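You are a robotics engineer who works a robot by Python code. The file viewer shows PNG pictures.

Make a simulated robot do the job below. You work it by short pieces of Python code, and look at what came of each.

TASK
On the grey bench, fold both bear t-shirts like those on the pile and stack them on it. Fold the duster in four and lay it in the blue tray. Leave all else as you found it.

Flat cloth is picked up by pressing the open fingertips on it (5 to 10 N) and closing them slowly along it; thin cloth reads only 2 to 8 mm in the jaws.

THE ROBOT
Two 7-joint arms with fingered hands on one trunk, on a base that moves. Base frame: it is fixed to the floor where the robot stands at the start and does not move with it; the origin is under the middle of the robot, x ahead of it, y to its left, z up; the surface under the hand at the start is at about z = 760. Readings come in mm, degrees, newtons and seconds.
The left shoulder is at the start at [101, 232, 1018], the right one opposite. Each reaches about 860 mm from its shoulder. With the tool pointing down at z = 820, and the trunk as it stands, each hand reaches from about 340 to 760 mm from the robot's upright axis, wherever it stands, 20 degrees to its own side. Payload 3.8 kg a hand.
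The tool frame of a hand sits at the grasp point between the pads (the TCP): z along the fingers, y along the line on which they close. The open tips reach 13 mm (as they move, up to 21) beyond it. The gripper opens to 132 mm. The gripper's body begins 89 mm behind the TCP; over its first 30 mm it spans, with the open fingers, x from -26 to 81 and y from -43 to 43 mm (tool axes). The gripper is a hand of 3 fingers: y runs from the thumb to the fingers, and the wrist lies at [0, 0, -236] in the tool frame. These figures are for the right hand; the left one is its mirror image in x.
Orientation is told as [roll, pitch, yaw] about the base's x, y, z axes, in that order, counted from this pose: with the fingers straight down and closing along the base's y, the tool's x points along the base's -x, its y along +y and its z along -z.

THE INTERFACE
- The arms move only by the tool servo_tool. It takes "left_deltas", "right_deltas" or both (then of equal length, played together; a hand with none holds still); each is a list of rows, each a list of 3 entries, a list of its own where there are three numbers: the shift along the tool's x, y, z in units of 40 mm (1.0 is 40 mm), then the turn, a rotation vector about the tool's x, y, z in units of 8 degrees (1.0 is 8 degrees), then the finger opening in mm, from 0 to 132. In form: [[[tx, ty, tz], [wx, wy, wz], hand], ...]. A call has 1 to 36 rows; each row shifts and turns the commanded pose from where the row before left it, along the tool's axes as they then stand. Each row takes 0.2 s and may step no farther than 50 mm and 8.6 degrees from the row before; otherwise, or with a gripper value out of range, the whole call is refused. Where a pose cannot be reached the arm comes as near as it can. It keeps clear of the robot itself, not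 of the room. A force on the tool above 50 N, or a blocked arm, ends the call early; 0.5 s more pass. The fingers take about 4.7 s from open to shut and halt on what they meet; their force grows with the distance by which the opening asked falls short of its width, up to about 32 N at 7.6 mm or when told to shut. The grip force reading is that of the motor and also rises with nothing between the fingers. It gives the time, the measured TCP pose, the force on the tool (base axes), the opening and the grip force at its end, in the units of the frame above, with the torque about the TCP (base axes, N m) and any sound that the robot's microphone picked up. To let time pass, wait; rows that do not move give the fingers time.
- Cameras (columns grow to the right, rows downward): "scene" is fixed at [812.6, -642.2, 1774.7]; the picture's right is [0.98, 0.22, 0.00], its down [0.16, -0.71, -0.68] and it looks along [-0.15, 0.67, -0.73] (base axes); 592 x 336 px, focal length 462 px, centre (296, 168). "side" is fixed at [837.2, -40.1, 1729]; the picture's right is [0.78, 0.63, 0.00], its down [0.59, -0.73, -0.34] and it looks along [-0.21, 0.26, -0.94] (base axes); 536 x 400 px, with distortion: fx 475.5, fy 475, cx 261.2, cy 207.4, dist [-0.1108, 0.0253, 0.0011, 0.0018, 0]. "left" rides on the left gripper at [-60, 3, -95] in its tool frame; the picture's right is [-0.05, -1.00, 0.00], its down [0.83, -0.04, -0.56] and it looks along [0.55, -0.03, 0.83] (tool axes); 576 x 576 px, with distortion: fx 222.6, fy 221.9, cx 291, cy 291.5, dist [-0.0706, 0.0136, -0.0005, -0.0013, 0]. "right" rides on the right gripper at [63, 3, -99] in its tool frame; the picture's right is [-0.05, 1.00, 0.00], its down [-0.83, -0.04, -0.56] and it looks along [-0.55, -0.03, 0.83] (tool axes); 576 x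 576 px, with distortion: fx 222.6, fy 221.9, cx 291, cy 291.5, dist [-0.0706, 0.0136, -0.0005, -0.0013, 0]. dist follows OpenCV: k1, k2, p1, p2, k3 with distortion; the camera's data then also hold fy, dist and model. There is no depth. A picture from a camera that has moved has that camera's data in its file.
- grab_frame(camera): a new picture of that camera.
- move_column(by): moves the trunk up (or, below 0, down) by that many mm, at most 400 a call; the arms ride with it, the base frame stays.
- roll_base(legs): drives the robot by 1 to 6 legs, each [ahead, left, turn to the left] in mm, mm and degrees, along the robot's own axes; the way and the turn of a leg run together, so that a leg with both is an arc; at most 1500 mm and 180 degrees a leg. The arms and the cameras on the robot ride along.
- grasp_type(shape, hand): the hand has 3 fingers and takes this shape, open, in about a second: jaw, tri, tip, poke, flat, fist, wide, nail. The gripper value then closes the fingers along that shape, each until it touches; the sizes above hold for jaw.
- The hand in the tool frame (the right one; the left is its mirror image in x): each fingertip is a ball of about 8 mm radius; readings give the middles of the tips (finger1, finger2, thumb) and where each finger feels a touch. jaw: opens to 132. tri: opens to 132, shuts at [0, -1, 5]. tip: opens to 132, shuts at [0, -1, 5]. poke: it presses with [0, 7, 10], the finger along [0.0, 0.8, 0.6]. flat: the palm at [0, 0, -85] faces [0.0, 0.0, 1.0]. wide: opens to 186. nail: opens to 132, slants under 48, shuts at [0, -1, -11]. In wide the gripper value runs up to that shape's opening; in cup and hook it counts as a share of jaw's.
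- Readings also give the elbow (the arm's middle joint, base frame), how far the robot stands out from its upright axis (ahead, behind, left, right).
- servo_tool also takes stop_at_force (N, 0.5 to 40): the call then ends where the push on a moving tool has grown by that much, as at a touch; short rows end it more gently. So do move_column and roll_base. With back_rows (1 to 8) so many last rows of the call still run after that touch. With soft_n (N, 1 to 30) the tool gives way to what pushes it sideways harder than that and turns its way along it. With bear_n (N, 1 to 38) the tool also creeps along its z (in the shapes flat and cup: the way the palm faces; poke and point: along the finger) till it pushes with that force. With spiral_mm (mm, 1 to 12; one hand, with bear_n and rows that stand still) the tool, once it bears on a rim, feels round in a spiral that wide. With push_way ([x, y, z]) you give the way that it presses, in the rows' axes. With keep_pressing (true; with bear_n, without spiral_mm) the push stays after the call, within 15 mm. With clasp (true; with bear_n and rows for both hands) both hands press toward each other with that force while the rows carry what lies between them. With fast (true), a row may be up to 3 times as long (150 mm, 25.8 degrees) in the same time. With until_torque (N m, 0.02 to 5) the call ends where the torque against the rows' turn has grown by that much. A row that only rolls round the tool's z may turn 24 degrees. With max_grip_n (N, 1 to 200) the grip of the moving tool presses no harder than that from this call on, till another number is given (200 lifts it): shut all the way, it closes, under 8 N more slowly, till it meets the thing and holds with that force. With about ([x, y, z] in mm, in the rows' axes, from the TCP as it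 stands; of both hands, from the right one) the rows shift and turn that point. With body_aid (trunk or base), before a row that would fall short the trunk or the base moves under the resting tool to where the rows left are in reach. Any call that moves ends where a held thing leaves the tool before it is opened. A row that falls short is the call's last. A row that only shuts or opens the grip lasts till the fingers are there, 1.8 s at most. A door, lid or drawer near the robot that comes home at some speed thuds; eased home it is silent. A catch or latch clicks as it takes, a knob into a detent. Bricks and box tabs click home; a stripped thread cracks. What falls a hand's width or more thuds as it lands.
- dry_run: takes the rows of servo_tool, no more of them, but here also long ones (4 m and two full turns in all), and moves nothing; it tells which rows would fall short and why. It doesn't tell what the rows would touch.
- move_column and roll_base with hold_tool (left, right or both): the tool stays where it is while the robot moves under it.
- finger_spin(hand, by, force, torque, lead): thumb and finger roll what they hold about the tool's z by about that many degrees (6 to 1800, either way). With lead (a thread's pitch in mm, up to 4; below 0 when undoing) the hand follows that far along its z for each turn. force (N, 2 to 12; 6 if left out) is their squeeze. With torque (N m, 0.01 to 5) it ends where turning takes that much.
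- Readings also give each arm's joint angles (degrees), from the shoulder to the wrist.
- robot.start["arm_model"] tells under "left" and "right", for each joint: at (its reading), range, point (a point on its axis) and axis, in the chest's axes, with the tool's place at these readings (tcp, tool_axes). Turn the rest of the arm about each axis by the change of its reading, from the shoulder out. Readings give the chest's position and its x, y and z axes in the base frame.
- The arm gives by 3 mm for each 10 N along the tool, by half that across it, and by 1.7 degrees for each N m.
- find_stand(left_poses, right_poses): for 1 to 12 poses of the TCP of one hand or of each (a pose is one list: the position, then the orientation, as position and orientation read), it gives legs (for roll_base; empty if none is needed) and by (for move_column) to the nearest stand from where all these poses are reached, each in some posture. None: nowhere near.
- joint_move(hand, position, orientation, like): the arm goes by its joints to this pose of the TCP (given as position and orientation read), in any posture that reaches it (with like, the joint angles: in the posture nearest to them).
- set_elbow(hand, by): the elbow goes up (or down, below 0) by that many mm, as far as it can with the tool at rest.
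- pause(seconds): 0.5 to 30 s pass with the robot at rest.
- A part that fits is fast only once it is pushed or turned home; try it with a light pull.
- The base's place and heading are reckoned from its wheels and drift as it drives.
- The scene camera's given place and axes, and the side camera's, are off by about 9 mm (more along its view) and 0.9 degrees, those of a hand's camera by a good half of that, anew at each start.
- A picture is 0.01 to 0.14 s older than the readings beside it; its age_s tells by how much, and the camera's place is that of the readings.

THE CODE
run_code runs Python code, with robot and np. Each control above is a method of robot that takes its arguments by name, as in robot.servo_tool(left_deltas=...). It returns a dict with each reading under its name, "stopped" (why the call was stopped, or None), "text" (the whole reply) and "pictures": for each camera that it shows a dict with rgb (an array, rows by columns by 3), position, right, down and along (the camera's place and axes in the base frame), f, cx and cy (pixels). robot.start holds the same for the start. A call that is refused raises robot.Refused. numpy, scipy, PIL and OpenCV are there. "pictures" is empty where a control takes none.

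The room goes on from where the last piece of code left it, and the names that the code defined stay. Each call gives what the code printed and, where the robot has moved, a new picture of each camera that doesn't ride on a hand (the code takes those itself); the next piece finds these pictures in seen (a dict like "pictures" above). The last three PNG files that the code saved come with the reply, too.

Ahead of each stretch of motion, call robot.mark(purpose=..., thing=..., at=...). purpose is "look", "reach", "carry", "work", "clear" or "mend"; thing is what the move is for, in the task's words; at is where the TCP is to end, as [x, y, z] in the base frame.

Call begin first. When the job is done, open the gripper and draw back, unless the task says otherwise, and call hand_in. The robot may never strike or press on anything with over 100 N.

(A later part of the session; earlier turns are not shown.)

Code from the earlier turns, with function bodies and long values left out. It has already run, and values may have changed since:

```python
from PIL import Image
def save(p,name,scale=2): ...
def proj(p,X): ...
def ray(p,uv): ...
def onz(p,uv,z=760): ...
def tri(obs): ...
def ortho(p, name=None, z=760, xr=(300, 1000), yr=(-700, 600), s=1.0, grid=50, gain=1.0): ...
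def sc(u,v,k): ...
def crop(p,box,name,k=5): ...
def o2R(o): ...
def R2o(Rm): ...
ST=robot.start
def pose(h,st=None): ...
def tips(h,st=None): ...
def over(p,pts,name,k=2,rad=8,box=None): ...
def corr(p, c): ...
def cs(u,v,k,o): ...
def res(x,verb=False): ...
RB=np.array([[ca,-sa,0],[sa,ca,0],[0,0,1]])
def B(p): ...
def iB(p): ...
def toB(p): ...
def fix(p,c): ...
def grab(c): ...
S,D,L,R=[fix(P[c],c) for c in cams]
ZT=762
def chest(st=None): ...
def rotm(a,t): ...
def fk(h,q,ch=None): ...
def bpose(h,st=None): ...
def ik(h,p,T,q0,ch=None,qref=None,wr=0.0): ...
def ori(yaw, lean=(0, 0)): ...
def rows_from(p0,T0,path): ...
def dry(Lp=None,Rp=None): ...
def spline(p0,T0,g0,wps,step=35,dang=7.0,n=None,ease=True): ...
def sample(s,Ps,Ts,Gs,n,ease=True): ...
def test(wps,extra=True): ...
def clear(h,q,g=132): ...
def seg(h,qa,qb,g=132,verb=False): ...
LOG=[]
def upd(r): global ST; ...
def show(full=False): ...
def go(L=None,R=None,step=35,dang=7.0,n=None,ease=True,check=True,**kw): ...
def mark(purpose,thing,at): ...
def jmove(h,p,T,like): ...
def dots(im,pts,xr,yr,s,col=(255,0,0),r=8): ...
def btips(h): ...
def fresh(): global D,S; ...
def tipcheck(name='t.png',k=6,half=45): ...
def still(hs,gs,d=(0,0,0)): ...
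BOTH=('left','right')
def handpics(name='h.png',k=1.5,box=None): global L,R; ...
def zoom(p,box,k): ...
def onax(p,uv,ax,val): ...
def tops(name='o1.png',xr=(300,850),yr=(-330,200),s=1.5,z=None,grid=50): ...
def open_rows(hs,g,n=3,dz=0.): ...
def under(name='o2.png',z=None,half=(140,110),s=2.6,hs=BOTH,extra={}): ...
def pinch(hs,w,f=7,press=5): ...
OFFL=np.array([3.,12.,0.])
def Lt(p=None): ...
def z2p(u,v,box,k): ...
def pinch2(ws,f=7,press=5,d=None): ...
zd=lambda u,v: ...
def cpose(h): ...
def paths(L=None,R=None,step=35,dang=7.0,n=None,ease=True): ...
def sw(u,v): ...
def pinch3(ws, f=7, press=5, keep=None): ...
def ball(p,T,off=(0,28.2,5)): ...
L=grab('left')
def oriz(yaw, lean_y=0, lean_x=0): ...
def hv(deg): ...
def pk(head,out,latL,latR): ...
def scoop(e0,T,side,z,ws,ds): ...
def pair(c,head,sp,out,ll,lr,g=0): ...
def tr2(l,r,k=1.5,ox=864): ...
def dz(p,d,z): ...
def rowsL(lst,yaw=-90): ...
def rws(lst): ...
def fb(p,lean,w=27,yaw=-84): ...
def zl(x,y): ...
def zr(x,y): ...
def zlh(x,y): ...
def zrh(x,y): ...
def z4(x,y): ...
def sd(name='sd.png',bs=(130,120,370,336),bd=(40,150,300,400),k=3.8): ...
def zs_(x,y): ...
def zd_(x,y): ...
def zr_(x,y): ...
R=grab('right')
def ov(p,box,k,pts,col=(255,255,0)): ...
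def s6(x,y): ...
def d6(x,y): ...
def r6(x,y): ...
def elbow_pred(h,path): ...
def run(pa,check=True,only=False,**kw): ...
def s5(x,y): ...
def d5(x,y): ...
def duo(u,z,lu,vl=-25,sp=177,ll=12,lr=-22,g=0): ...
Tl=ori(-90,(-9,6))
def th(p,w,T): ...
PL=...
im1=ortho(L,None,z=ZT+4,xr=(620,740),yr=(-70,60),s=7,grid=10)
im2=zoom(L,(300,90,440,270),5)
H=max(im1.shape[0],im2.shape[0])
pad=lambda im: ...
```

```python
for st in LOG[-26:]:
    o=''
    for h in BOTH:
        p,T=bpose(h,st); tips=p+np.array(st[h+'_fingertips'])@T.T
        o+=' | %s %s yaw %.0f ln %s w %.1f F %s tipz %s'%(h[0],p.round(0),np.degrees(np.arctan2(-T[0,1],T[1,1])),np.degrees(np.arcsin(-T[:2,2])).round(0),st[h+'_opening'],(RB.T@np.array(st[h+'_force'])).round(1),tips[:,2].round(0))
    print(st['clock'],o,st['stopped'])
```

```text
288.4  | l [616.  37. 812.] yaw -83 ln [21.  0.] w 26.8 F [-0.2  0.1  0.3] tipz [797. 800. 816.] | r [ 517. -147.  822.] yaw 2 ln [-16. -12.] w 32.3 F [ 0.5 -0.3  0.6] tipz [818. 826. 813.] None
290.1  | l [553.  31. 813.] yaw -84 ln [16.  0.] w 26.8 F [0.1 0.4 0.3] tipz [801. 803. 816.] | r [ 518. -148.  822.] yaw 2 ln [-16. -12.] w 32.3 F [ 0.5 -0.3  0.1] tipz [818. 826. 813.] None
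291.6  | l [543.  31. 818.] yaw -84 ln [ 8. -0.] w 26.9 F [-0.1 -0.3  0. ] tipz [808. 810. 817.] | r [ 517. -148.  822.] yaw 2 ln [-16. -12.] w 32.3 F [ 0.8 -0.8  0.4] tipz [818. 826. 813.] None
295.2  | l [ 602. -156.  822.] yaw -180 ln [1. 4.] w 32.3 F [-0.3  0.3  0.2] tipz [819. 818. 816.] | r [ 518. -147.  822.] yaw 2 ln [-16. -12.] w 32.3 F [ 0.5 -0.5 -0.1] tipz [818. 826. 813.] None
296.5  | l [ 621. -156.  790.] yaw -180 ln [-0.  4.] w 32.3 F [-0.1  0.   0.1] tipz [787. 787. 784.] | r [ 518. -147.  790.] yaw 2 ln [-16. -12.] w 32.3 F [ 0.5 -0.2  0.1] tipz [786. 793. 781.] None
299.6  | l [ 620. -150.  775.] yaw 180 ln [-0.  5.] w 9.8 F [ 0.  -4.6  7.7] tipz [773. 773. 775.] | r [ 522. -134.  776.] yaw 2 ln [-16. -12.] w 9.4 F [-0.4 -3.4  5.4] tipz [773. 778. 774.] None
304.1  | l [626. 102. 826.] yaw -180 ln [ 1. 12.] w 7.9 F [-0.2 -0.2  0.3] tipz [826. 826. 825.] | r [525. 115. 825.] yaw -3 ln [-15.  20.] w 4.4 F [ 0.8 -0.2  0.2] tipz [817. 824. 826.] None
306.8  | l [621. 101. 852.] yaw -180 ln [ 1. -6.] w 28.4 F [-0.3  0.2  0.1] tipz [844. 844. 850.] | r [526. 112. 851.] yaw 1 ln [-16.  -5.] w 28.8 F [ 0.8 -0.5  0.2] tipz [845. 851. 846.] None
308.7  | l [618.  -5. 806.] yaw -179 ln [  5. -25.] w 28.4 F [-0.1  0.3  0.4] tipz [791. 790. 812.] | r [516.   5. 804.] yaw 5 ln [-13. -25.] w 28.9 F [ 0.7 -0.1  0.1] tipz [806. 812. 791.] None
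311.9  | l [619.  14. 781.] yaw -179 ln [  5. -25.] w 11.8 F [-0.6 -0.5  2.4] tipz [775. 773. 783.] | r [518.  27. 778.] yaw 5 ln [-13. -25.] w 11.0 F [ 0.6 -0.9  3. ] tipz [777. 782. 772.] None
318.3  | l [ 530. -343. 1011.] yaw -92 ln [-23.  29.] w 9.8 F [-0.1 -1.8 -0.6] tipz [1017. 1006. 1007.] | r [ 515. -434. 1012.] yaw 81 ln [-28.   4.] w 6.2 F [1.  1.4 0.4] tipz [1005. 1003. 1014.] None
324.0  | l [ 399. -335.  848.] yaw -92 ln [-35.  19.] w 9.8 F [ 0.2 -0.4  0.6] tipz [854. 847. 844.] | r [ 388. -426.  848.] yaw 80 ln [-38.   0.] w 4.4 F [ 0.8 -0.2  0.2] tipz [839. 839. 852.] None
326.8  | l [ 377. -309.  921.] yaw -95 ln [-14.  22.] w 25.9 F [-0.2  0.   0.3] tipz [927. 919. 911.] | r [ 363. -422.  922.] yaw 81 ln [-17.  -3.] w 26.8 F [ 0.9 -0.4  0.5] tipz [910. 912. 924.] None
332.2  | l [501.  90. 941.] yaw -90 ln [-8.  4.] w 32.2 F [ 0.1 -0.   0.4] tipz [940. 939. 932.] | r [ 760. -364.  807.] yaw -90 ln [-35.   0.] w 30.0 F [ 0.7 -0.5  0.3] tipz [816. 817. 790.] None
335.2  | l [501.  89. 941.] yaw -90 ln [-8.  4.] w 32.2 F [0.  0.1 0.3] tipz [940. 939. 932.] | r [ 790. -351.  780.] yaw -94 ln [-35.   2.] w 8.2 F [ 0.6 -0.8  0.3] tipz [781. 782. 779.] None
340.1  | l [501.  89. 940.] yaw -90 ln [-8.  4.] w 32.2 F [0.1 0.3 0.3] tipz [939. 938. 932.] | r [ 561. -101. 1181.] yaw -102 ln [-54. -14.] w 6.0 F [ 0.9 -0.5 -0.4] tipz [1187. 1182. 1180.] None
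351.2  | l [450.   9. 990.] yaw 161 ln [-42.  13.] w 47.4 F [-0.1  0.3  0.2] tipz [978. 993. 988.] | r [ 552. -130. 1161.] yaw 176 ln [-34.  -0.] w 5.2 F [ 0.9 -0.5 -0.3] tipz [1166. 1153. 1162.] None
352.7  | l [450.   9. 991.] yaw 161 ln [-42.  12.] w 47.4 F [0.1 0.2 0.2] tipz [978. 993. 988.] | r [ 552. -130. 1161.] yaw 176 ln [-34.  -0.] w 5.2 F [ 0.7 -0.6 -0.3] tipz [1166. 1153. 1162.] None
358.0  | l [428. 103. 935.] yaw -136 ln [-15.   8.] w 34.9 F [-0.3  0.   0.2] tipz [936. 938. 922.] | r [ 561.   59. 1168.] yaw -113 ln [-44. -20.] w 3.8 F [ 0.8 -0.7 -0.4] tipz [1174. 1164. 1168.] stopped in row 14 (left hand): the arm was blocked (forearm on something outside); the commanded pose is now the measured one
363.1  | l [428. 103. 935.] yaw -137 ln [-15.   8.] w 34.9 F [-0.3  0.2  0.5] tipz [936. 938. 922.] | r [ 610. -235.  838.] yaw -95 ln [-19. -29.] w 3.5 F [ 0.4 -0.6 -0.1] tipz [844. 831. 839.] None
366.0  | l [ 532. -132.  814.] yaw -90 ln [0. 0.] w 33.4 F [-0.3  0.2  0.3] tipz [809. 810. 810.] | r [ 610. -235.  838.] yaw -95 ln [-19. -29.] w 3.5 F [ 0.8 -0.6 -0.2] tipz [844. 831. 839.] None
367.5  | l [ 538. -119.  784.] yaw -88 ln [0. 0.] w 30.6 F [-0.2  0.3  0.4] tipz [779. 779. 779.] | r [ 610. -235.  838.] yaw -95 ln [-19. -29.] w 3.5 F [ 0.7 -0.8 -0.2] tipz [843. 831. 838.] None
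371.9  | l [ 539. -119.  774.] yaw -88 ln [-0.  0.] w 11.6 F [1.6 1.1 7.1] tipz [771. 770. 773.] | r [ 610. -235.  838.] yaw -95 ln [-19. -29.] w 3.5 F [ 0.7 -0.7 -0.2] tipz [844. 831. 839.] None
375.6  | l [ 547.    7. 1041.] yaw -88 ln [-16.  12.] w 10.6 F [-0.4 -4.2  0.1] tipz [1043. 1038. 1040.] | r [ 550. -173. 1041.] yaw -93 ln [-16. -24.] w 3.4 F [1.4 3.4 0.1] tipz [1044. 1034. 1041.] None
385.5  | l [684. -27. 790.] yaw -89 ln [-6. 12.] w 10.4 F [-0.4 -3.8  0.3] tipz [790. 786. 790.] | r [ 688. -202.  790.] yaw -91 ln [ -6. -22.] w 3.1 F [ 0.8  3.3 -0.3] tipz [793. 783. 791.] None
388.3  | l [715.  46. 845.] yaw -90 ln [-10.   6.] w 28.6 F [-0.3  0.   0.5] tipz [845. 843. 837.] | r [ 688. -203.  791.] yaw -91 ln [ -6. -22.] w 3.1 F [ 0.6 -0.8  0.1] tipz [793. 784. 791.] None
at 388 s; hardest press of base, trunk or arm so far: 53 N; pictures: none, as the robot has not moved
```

```python
for st in LOG[-48:-25]:
    o=''
    for h in BOTH:
        p,T=bpose(h,st); tips=p+np.array(st[h+'_fingertips'])@T.T
        o+=' | %s %s yaw %.0f ln %s w %.1f F %s tipz %s'%(h[0],p.round(0),np.degrees(np.arctan2(-T[0,1],T[1,1])),np.degrees(np.arcsin(-T[:2,2])).round(0),st[h+'_opening'],(RB.T@np.array(st[h+'_force'])).round(1),tips[:,2].round(0))
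    print(st['clock'],o,st['stopped'])
print([k for k in ST.keys()])
```

```text
222.9  | l [682. 115. 774.] yaw -90 ln [-0.  0.] w 6.2 F [3.3 0.5 6.8] tipz [773. 774. 776.] | r [497. 132. 771.] yaw -90 ln [0. 0.] w 10.2 F [-1.6 -0.3  6.9] tipz [769. 769. 772.] None
226.0  | l [670. -15. 788.] yaw -90 ln [ 0. -0.] w 0.0 F [-0.2  0.6 -0.1] tipz [785. 787. 789.] | r [485.   2. 787.] yaw -90 ln [-0. -0.] w 6.4 F [0.6 0.6 0. ] tipz [785. 785. 789.] None
228.5  | l [ 658. -178.  782.] yaw -89 ln [-5. 20.] w 0.0 F [-0.6  1.5  1.2] tipz [783. 776. 783.] | r [ 473. -157.  779.] yaw -90 ln [-0. -0.] w 6.2 F [0.8 1.1 0.8] tipz [777. 777. 781.] None
230.6  | l [ 685. -178.  789.] yaw -89 ln [-5. 20.] w 37.3 F [0.  0.2 0. ] tipz [791. 782. 783.] | r [ 473. -157.  780.] yaw -90 ln [0. 0.] w 6.1 F [0.5 0.5 0.3] tipz [777. 777. 781.] None
233.9  | l [389.  62. 803.] yaw -90 ln [-0.  0.] w 30.8 F [-0.1  0.1  0.1] tipz [798. 797. 799.] | r [ 473. -157.  780.] yaw -90 ln [0. 0.] w 3.8 F [0.7 0.4 0.5] tipz [777. 777. 780.] None
234.9  | l [388.  67. 784.] yaw -90 ln [-0. -0.] w 30.8 F [-0.3  0.   0.2] tipz [780. 779. 781.] | r [ 473. -157.  779.] yaw -90 ln [0. 0.] w 3.8 F [0.7 0.3 0.5] tipz [777. 776. 780.] None
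237.6  | l [398.  67. 774.] yaw -90 ln [ 0. -0.] w 10.2 F [-4.3  0.5  8.9] tipz [772. 772. 775.] | r [ 472. -157.  780.] yaw -90 ln [0. 0.] w 3.8 F [0.9 0.4 0.5] tipz [777. 777. 780.] None
240.0  | l [491.  68. 847.] yaw -90 ln [-0.  0.] w 7.0 F [-0.1  0.2  0. ] tipz [845. 843. 847.] | r [ 502. -157.  808.] yaw -90 ln [-0.  0.] w 3.8 F [ 0.2 -0.   0. ] tipz [806. 805. 808.] None
246.4  | l [565.  67. 806.] yaw -90 ln [-0.  0.] w 6.8 F [-0.2  0.1  0.3] tipz [805. 803. 807.] | r [ 539. -157.  794.] yaw -90 ln [-0. -0.] w 3.7 F [0.5 0.  0.2] tipz [792. 791. 793.] None
254.1  | l [673.  38. 825.] yaw -90 ln [-10.  -0.] w 26.9 F [-0.2  0.4 -0.1] tipz [823. 823. 817.] | r [ 615. -157.  825.] yaw -90 ln [-4. -0.] w 26.2 F [ 0.4 -0.1  0.3] tipz [821. 821. 819.] None
256.1  | l [505.  51. 802.] yaw -90 ln [13. -0.] w 27.0 F [-0.1  0.1  0.5] tipz [792. 792. 803.] | r [ 658. -128.  815.] yaw -90 ln [0. 0.] w 28.8 F [ 0.4 -0.1  0.2] tipz [810. 809. 811.] None
259.2  | l [669.  59. 822.] yaw -90 ln [-9. -0.] w 27.1 F [ 0.1 -0.2  0.1] tipz [820. 820. 814.] | r [ 658. -128.  815.] yaw -90 ln [-0.  0.] w 28.8 F [ 0.3 -0.   0.5] tipz [811. 809. 811.] None
262.4  | l [553.  60. 785.] yaw -90 ln [-0.  0.] w 27.1 F [ 0.3  0.1 -0.1] tipz [780. 780. 781.] | r [ 529. -116.  784.] yaw -90 ln [-0. -0.] w 23.3 F [ 0.7 -0.2  0.2] tipz [779. 779. 780.] None
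263.9  | l [505.  62. 783.] yaw -90 ln [-0.  0.] w 27.2 F [0.1 0.1 0.3] tipz [778. 778. 779.] | r [ 490. -118.  782.] yaw -90 ln [ 0. -0.] w 23.3 F [0.7 0.1 0.5] tipz [777. 777. 778.] None
266.8  | l [738.  57. 802.] yaw -121 ln [-5.  1.] w 27.2 F [-0.3  0.   0.1] tipz [798. 799. 797.] | r [ 655. -121.  807.] yaw -90 ln [-0. -0.] w 25.7 F [0.8 0.1 0.3] tipz [802. 802. 804.] None
268.0  | l [743.  55. 785.] yaw -122 ln [-5.  1.] w 27.2 F [-0.2  0.1  0.5] tipz [781. 782. 779.] | r [ 662. -119.  784.] yaw -102 ln [0. 0.] w 25.7 F [ 0.5 -0.5  0.3] tipz [779. 779. 781.] None
270.5  | l [736.  58. 774.] yaw -122 ln [-5.  1.] w 6.5 F [ 3.7 -1.4  8.1] tipz [771. 774. 777.] | r [ 654. -117.  772.] yaw -102 ln [-0.  0.] w 10.1 F [5.2 0.3 7.8] tipz [769. 770. 773.] None
272.0  | l [702.  59. 830.] yaw -111 ln [-9. -0.] w 0.0 F [ 0.1 -0.  -0.1] tipz [829. 830. 834.] | r [ 646. -117.  797.] yaw -97 ln [-2. -0.] w 5.8 F [ 0.7 -0.4 -0.1] tipz [793. 794. 797.] stopped in row 6 (left hand): the held thing left the tool; the commanded pose is now the measured one
274.8  | l [730.  44. 785.] yaw -124 ln [-3.  1.] w 35.8 F [-0.  -0.1  0. ] tipz [781. 782. 780.] | r [ 646. -117.  797.] yaw -97 ln [-2. -0.] w 5.8 F [ 0.5 -0.3 -0.2] tipz [793. 794. 797.] None
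277.7  | l [725.  46. 773.] yaw -124 ln [-4.  1.] w 9.8 F [ 4.  -2.   8.4] tipz [770. 771. 774.] | r [ 646. -117.  797.] yaw -97 ln [-2. -0.] w 5.6 F [0.2 0.1 0. ] tipz [793. 794. 797.] None
281.3  | l [588.  52. 814.] yaw -66 ln [-19.  -6.] w 8.3 F [-0.2  0.1  0.4] tipz [814. 814. 814.] | r [ 620. -118.  792.] yaw -86 ln [-19.  -0.] w 5.5 F [ 0.7 -0.5  0. ] tipz [790. 791. 790.] None
284.8  | l [558.  62. 851.] yaw -78 ln [-10.   0.] w 26.8 F [0.  0.2 0.2] tipz [849. 850. 844.] | r [ 635. -120.  834.] yaw -89 ln [-2.  0.] w 29.2 F [ 0.4 -0.5  0.2] tipz [830. 831. 830.] None
288.4  | l [616.  37. 812.] yaw -83 ln [21.  0.] w 26.8 F [-0.2  0.1  0.3] tipz [797. 800. 816.] | r [ 517. -147.  822.] yaw 2 ln [-16. -12.] w 32.3 F [ 0.5 -0.3  0.6] tipz [818. 826. 813.] None
['stopped', 'text', 'clock', 'left_position', 'left_orientation', 'left_force', 'left_ft_torque', 'left_opening', 'left_gripper_force', 'left_shape', 'left_fingertips', 'left_joint angles', 'left_elbow', 'right_position', 'right_orientation', 'right_force', 'right_ft_torque', 'right_opening', 'right_gripper_force', 'right_shape', 'right_fingertips', 'right_joint angles', 'right_elbow', 'trunk travel left (down, up)', 'robot x, y, heading', 'stands out', 'chest position', 'chest axes', 'pictures', 'arm_model', "left joints allow a turn about the tool's z of", "right joints allow a turn about the tool's z of", 'left_mean force', 'right_mean force', 'left_touch', 'stopped in row 6 (left hand)', 'right_touch', 'the left forearm leant on something, up to 53 N', 'hardest press of base, trunk or arm so far', 'stops so far', 'stopped in row 14 (left hand)']
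at 388 s; hardest press of base, trunk or arm so far: 53 N; pictures: none, as the robot has not moved
```

```python
TLd=ori(-92,(-20,4))
Lp=[th([684,6,800],28,TLd),th([679,3,783],28,TLd),th([678,3,775],28,TLd)]
mark('reach','duster',Lp[-1][0])
r=go(L=Lp,step=18)
show(); print(btips('left').round(1), ST.get('left_touch'))
handpics('h.png',1.5)
```

```text
left [697.8   2.5 786.7] yaw -91.2 lean [-20.1   3.9] open 28.6 gf 0.2 F [ 0.1 -0.   0.5] q [127.  47. -94.  75.  87. -65.  64.] el [ 446.  258. 1063.]
right [ 688.3 -203.4  790.9] yaw -91.2 lean [ -5.8 -21.8] open 3.1 gf 31.9 F [ 0.7 -0.8  0.1] q [114.  45. -71.  46. 107. -78.  18.] el [ 374. -364. 1006.]
stopped None t 389.9 chest [54.2, -0.0, 1007.2]
[[719.1 -10.3 790.5]
 [720.8  13.  789.5]
 [677.7   2.3 775. ]] [None, None, [4.5, -24.9, 13.1]]
at 390 s; hardest press of base, trunk or arm so far: 53 N; pictures: scene, side, h.png
```

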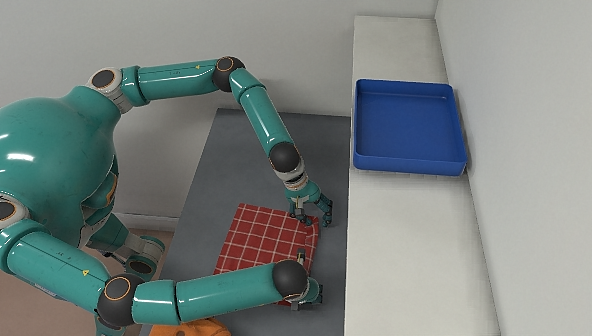

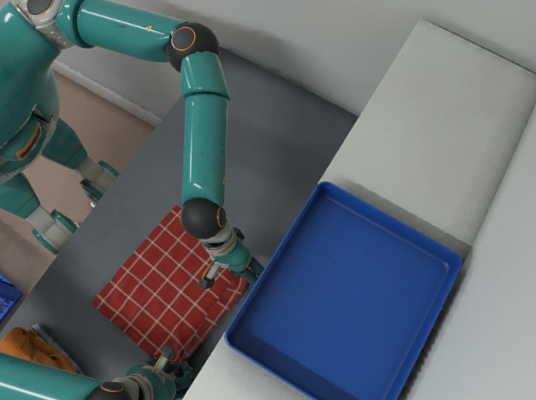

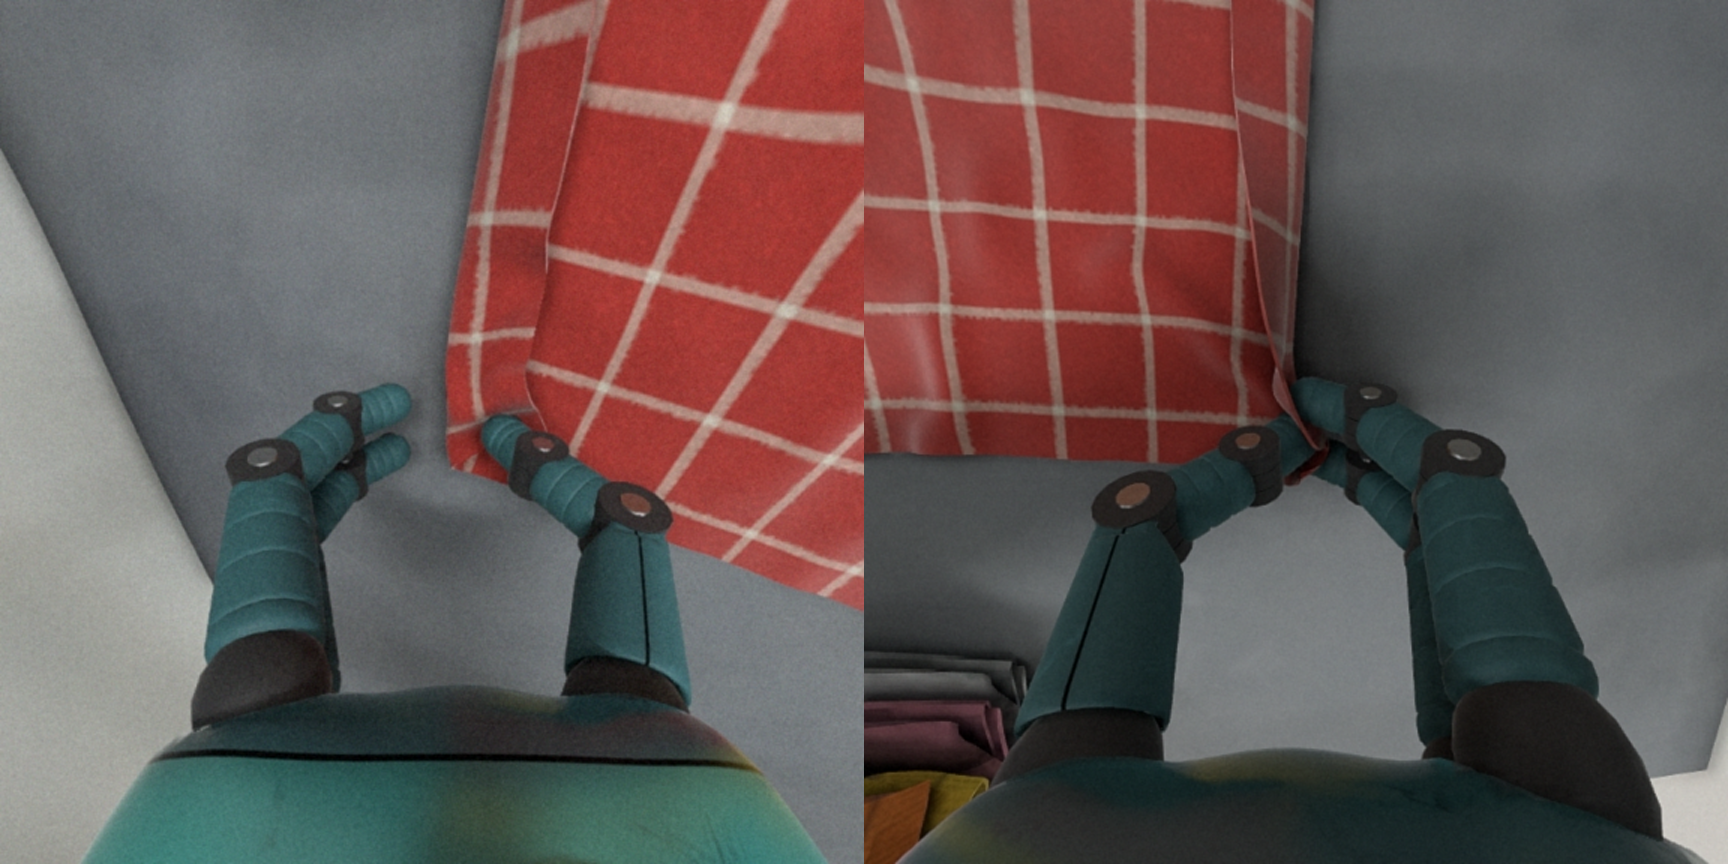

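```python
Lp=[th([676,4,773.6],28,TLd),th([655,20,773.4],28,TLd),th([622,32,773.4],28,TLd)]
Rp=[([684,-203,792],ori(-91,(-7,-21)),0),([655,-204,800],ori(-92,(-12,-19)),0),([612,-204,806],ori(-94,(-18,-16)),0)]
mark('work','duster',Lp[-1][0])
r=go(L=Lp,R=Rp,step=11)
show(); print(btips('left').round(1), ST.get('left_touch'))
handpics('h.png',1.5); fresh(); tops('o1.png',xr=(400,800),yr=(-280,150),s=2.2)
```

```text
left [642.4  30.7 784.9] yaw -91.2 lean [-19.9   3.9] open 28.2 gf 0.1 F [ 0.4 -1.   1.5] q [129.  56. -97.  94.  84. -65.  74.] el [ 433.  307. 1080.]
right [ 612.5 -203.9  806.3] yaw -96.8 lean [-17.9 -15.9] open 3.1 gf 32.3 F [ 1.  -0.4 -0.1] q [114.  67. -76.  94.  93. -63.  51.] el [ 312. -462. 1033.]
stopped None t 392.2 chest [54.7, -0.1, 1004.5]
[[663.8  17.9 788.6]
 [665.5  41.3 787.6]
 [622.3  30.5 773.2]] [None, None, [4.5, -24.9, 13.1]]
at 392 s; hardest press of base, trunk or arm so far: 53 N; pictures: scene, side, h.png, o1.png
```

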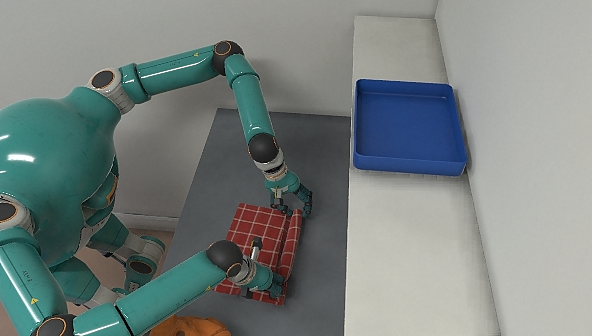

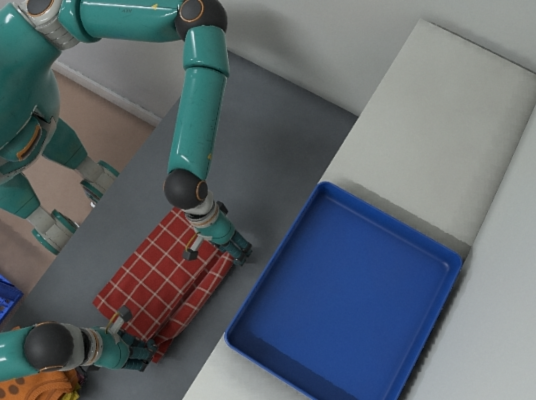

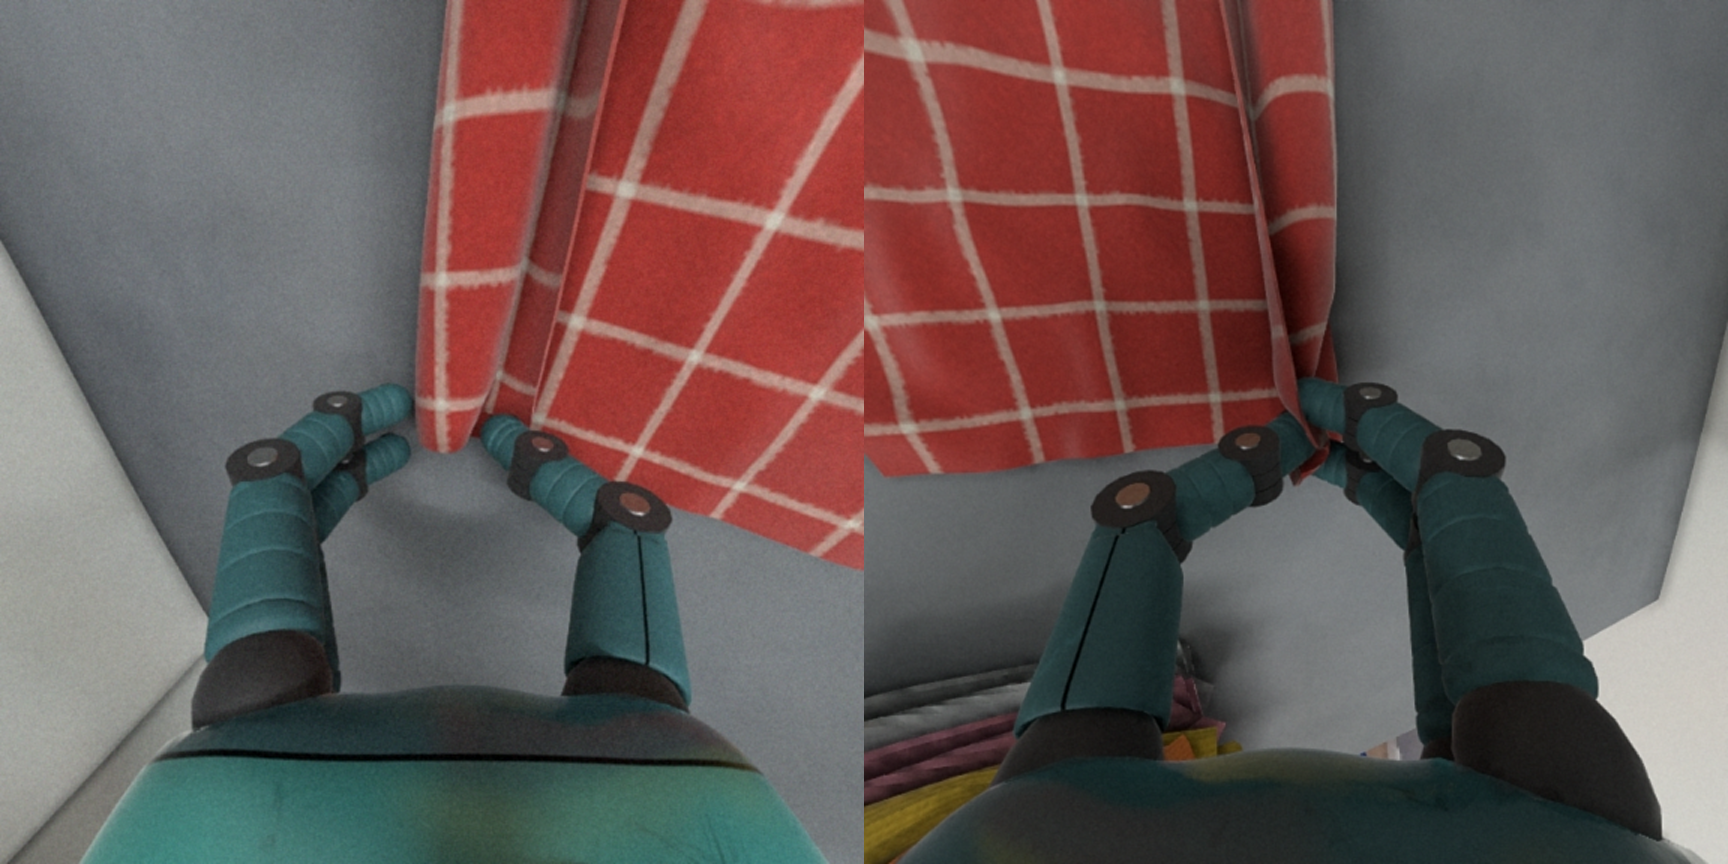

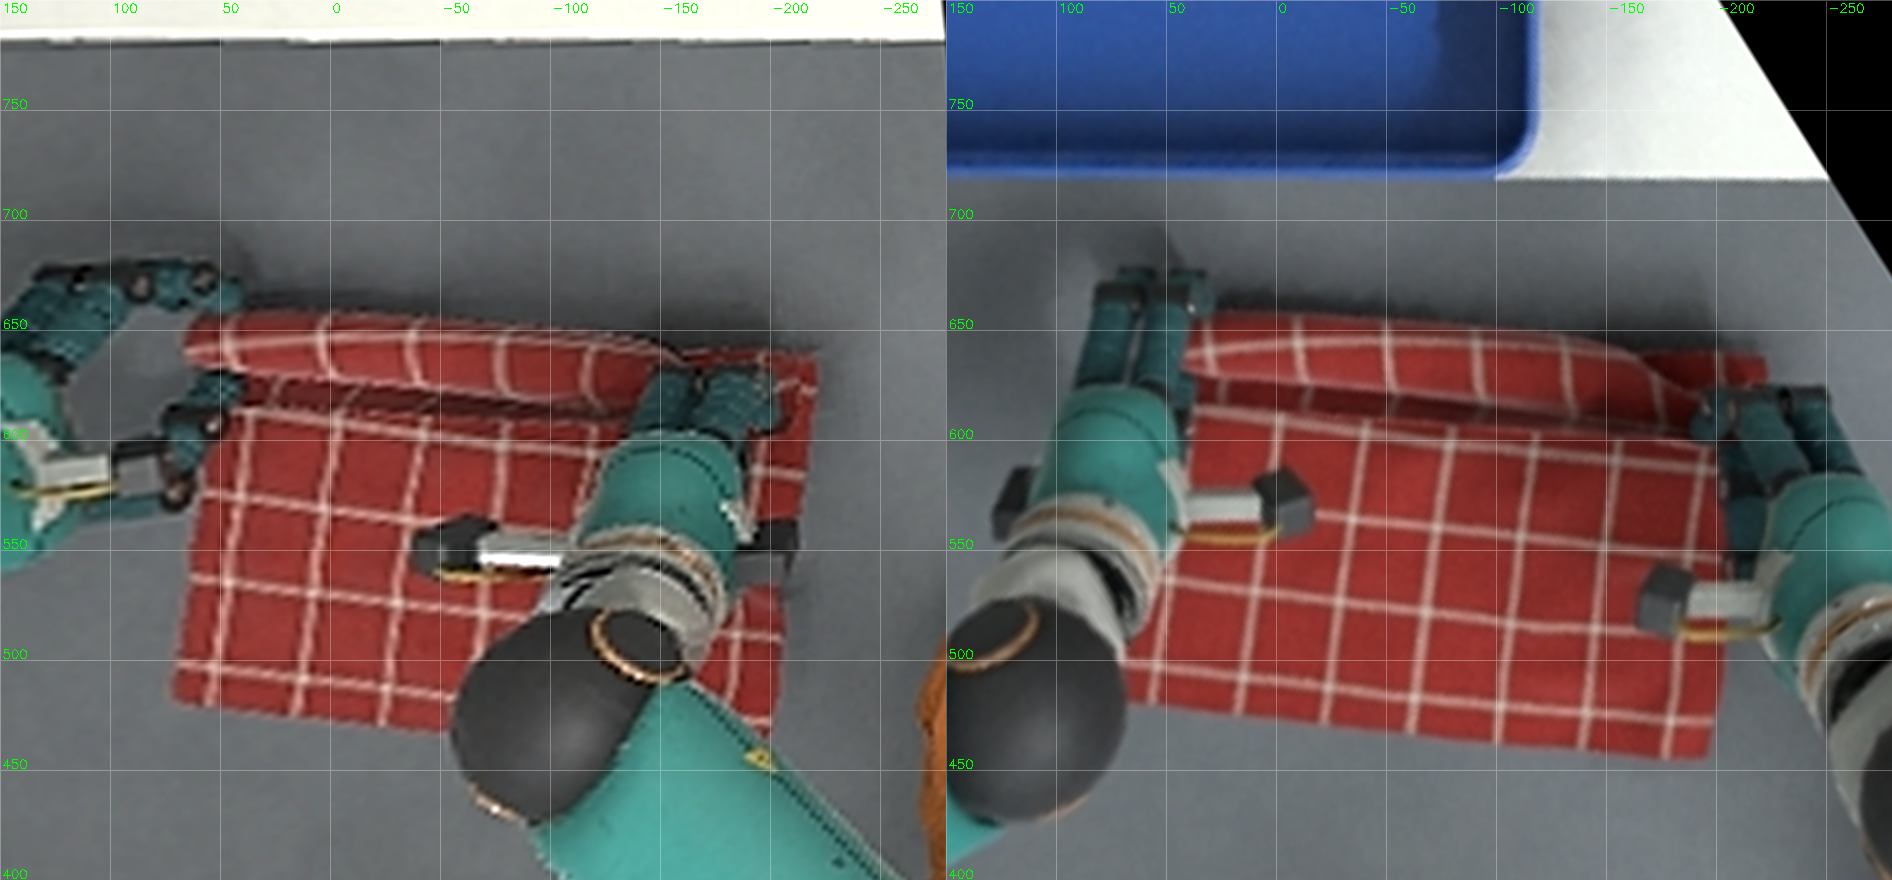

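```python
T2=ori(-93,(-27,4)); T3=ori(-95,(-28,4))
Lp=[th([610,33,773.4],38,ori(-92,(-25,4))),th([590,35,773.4],48,T2),th([555,40,773.4],52,T3),th([520,45,773.4],52,T3)]
Rp=[([599,-202,806],ori(-95,(-20,-15)),0),([574,-199,803],ori(-96,(-24,-13)),0),([534,-194,797],ori(-96,(-28,-10)),0),([497,-189,790],ori(-96,(-32,-8)),0)]
mark('work','duster',Lp[-1][0])
r=go(L=Lp,R=Rp,step=11)
show(); print(btips('left').round(1), ST.get('left_touch'))
handpics('h.png',1.5); fresh(); tops('o1.png',xr=(400,800),yr=(-280,150),s=2.2)
```

```text
left [548.9  43.5 793.9] yaw -94.9 lean [-27.7   3.8] open 50.8 gf 0.0 F [0.7 0.3 1.5] q [132.  63. -99. 123.  67. -69.  97.] el [ 417.  340. 1101.]
right [ 499.5 -196.   789.1] yaw -99.5 lean [-31.7  -7.6] open 3.1 gf 32.8 F [ 0.6 -1.1 -0.3] q [111.  77. -80. 133.  58. -65.  90.] el [ 268. -501. 1042.]
stopped None t 396.3 chest [54.0, 0.1, 1008.4]
[[579.6  28.3 806.3]
 [582.5  52.8 804.5]
 [520.3  45.3 773.2]] [None, None, [4.5, -24.9, 13.1]]
at 396 s; hardest press of base, trunk or arm so far: 53 N; pictures: scene, side, h.png, o1.png
```

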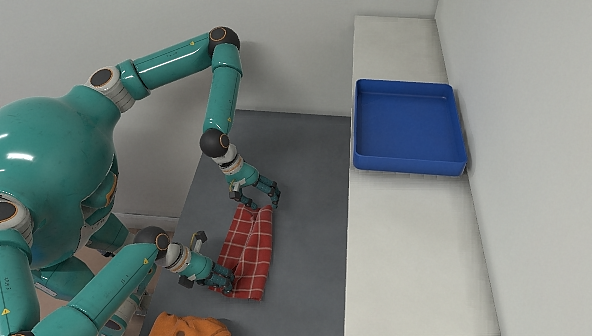

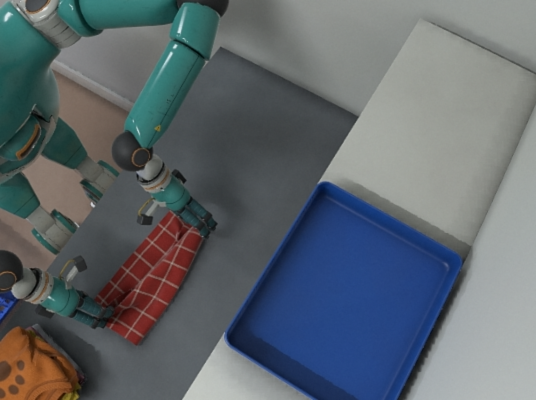

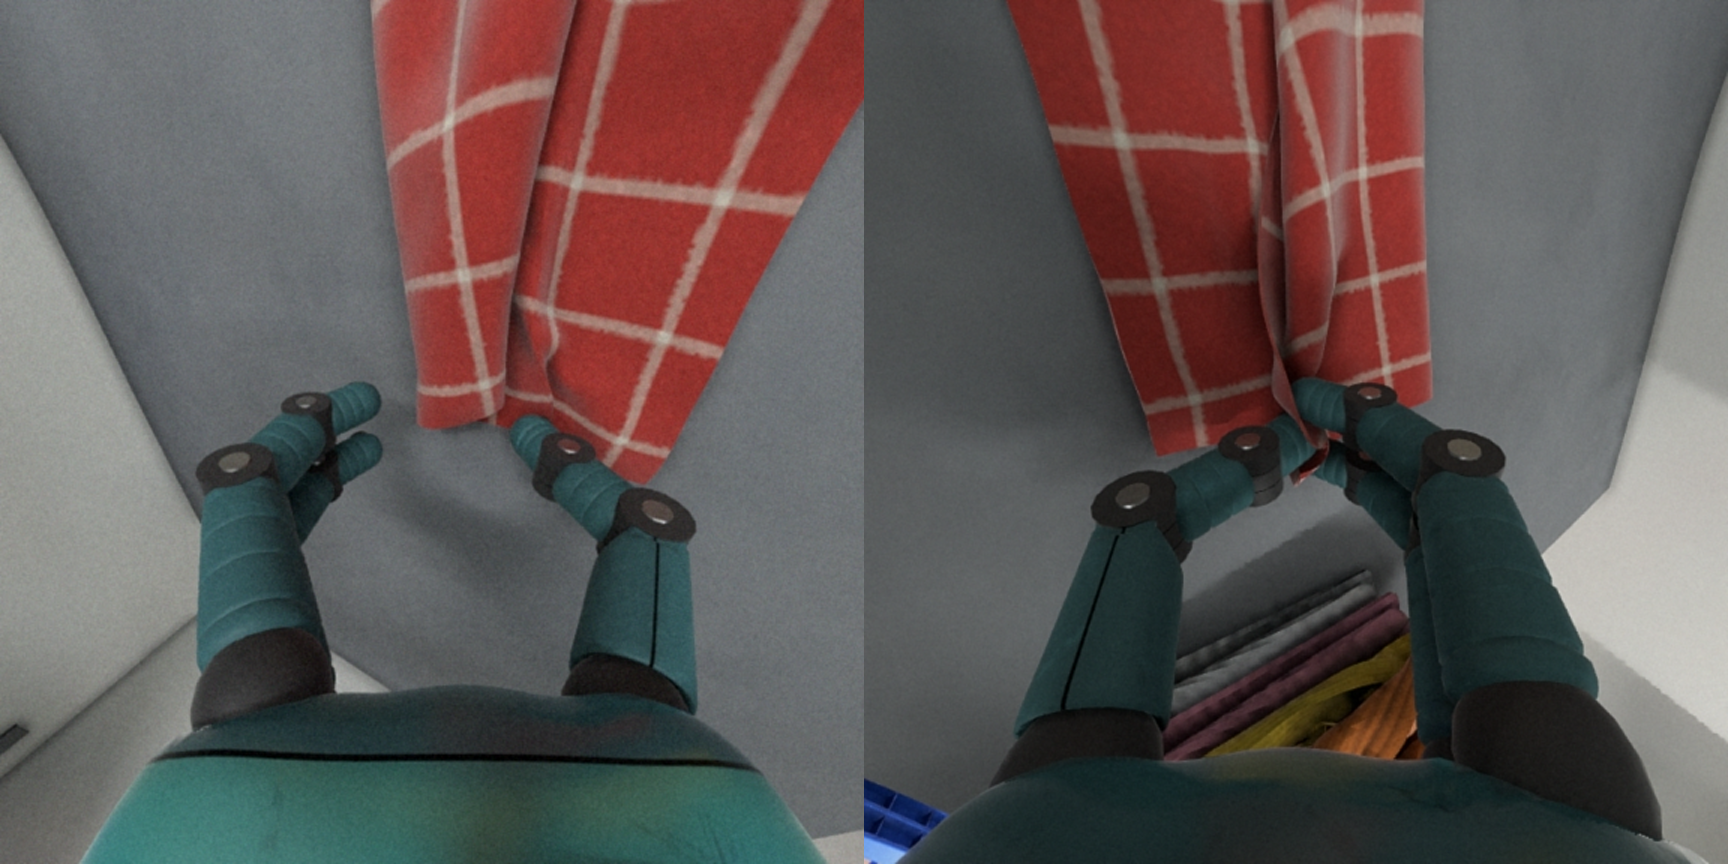

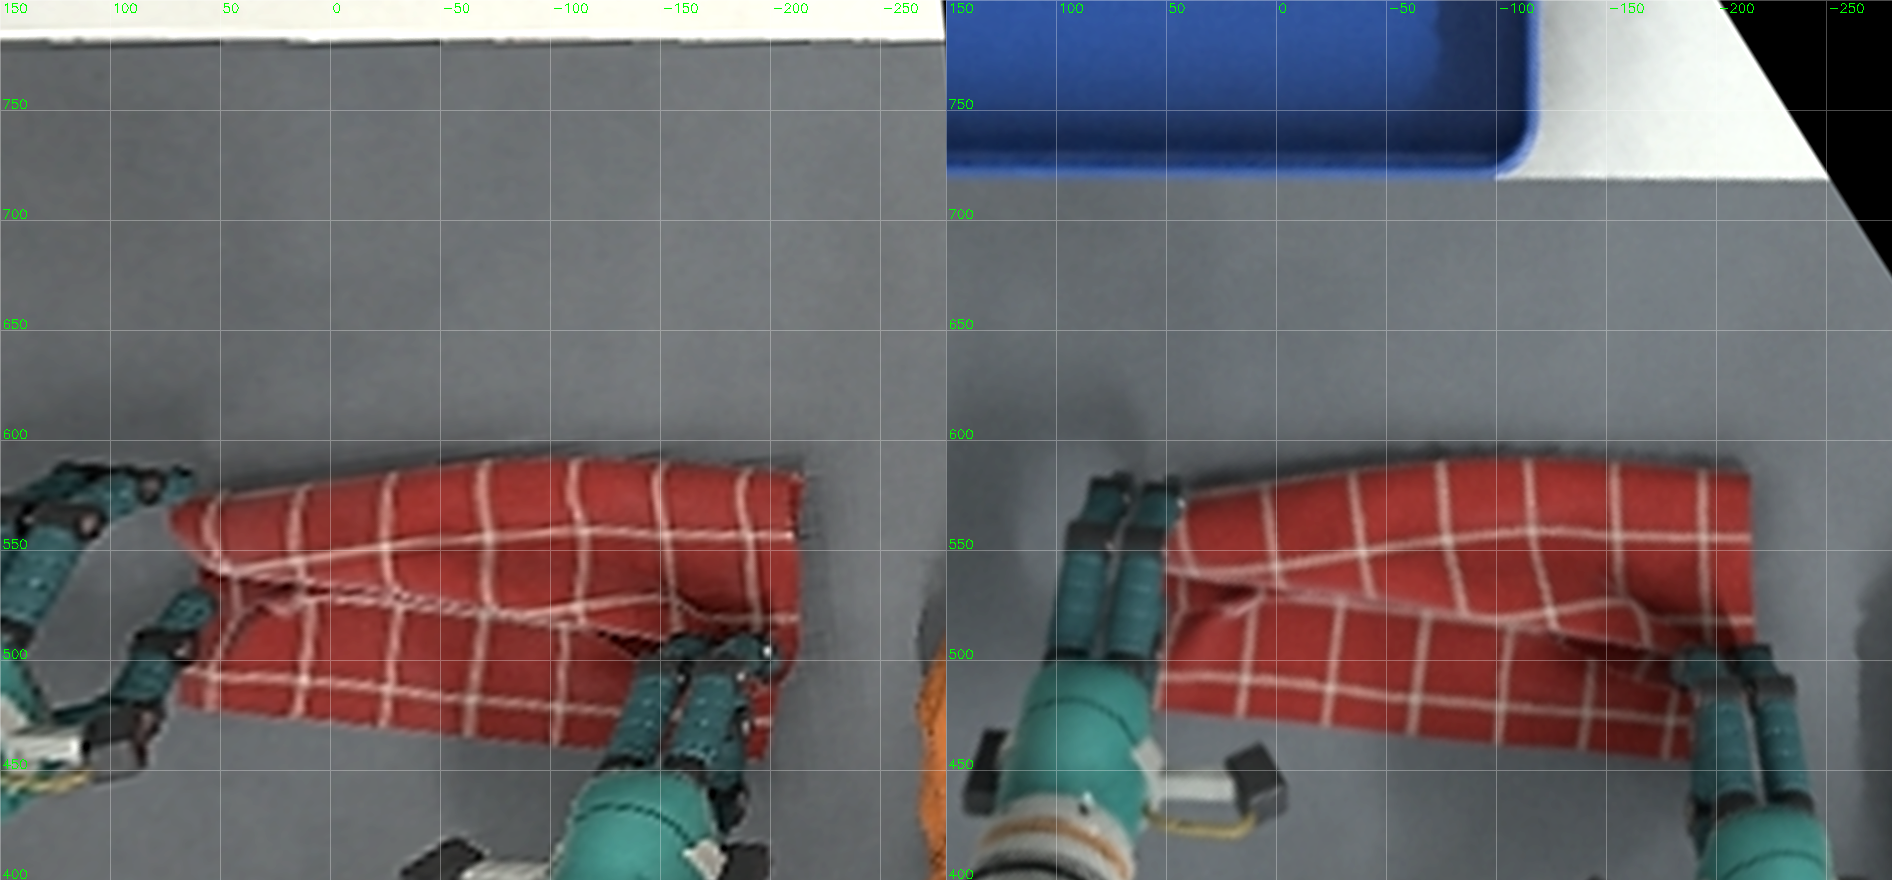

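```python
a1=zoom(L,(240,60,500,340),3.4); a2=zoom(R,(130,60,390,340),3.4)
Image.fromarray(np.hstack([a1,a2])).save('h.png')
a1=np.clip(zoom(S,(205,190,295,310),8)*1.3,0,255).astype(np.uint8); a2=np.clip(zoom(D,(85,200,225,360),6)*1.3,0,255).astype(np.uint8)
Image.fromarray(np.hstack([a1,a2])).save('z.png')
under('o2.png',z=ZT+5,half=(90,90),s=5)
```

```text
at 396 s; hardest press of base, trunk or arm so far: 53 N; pictures: h.png, z.png, o2.png
```

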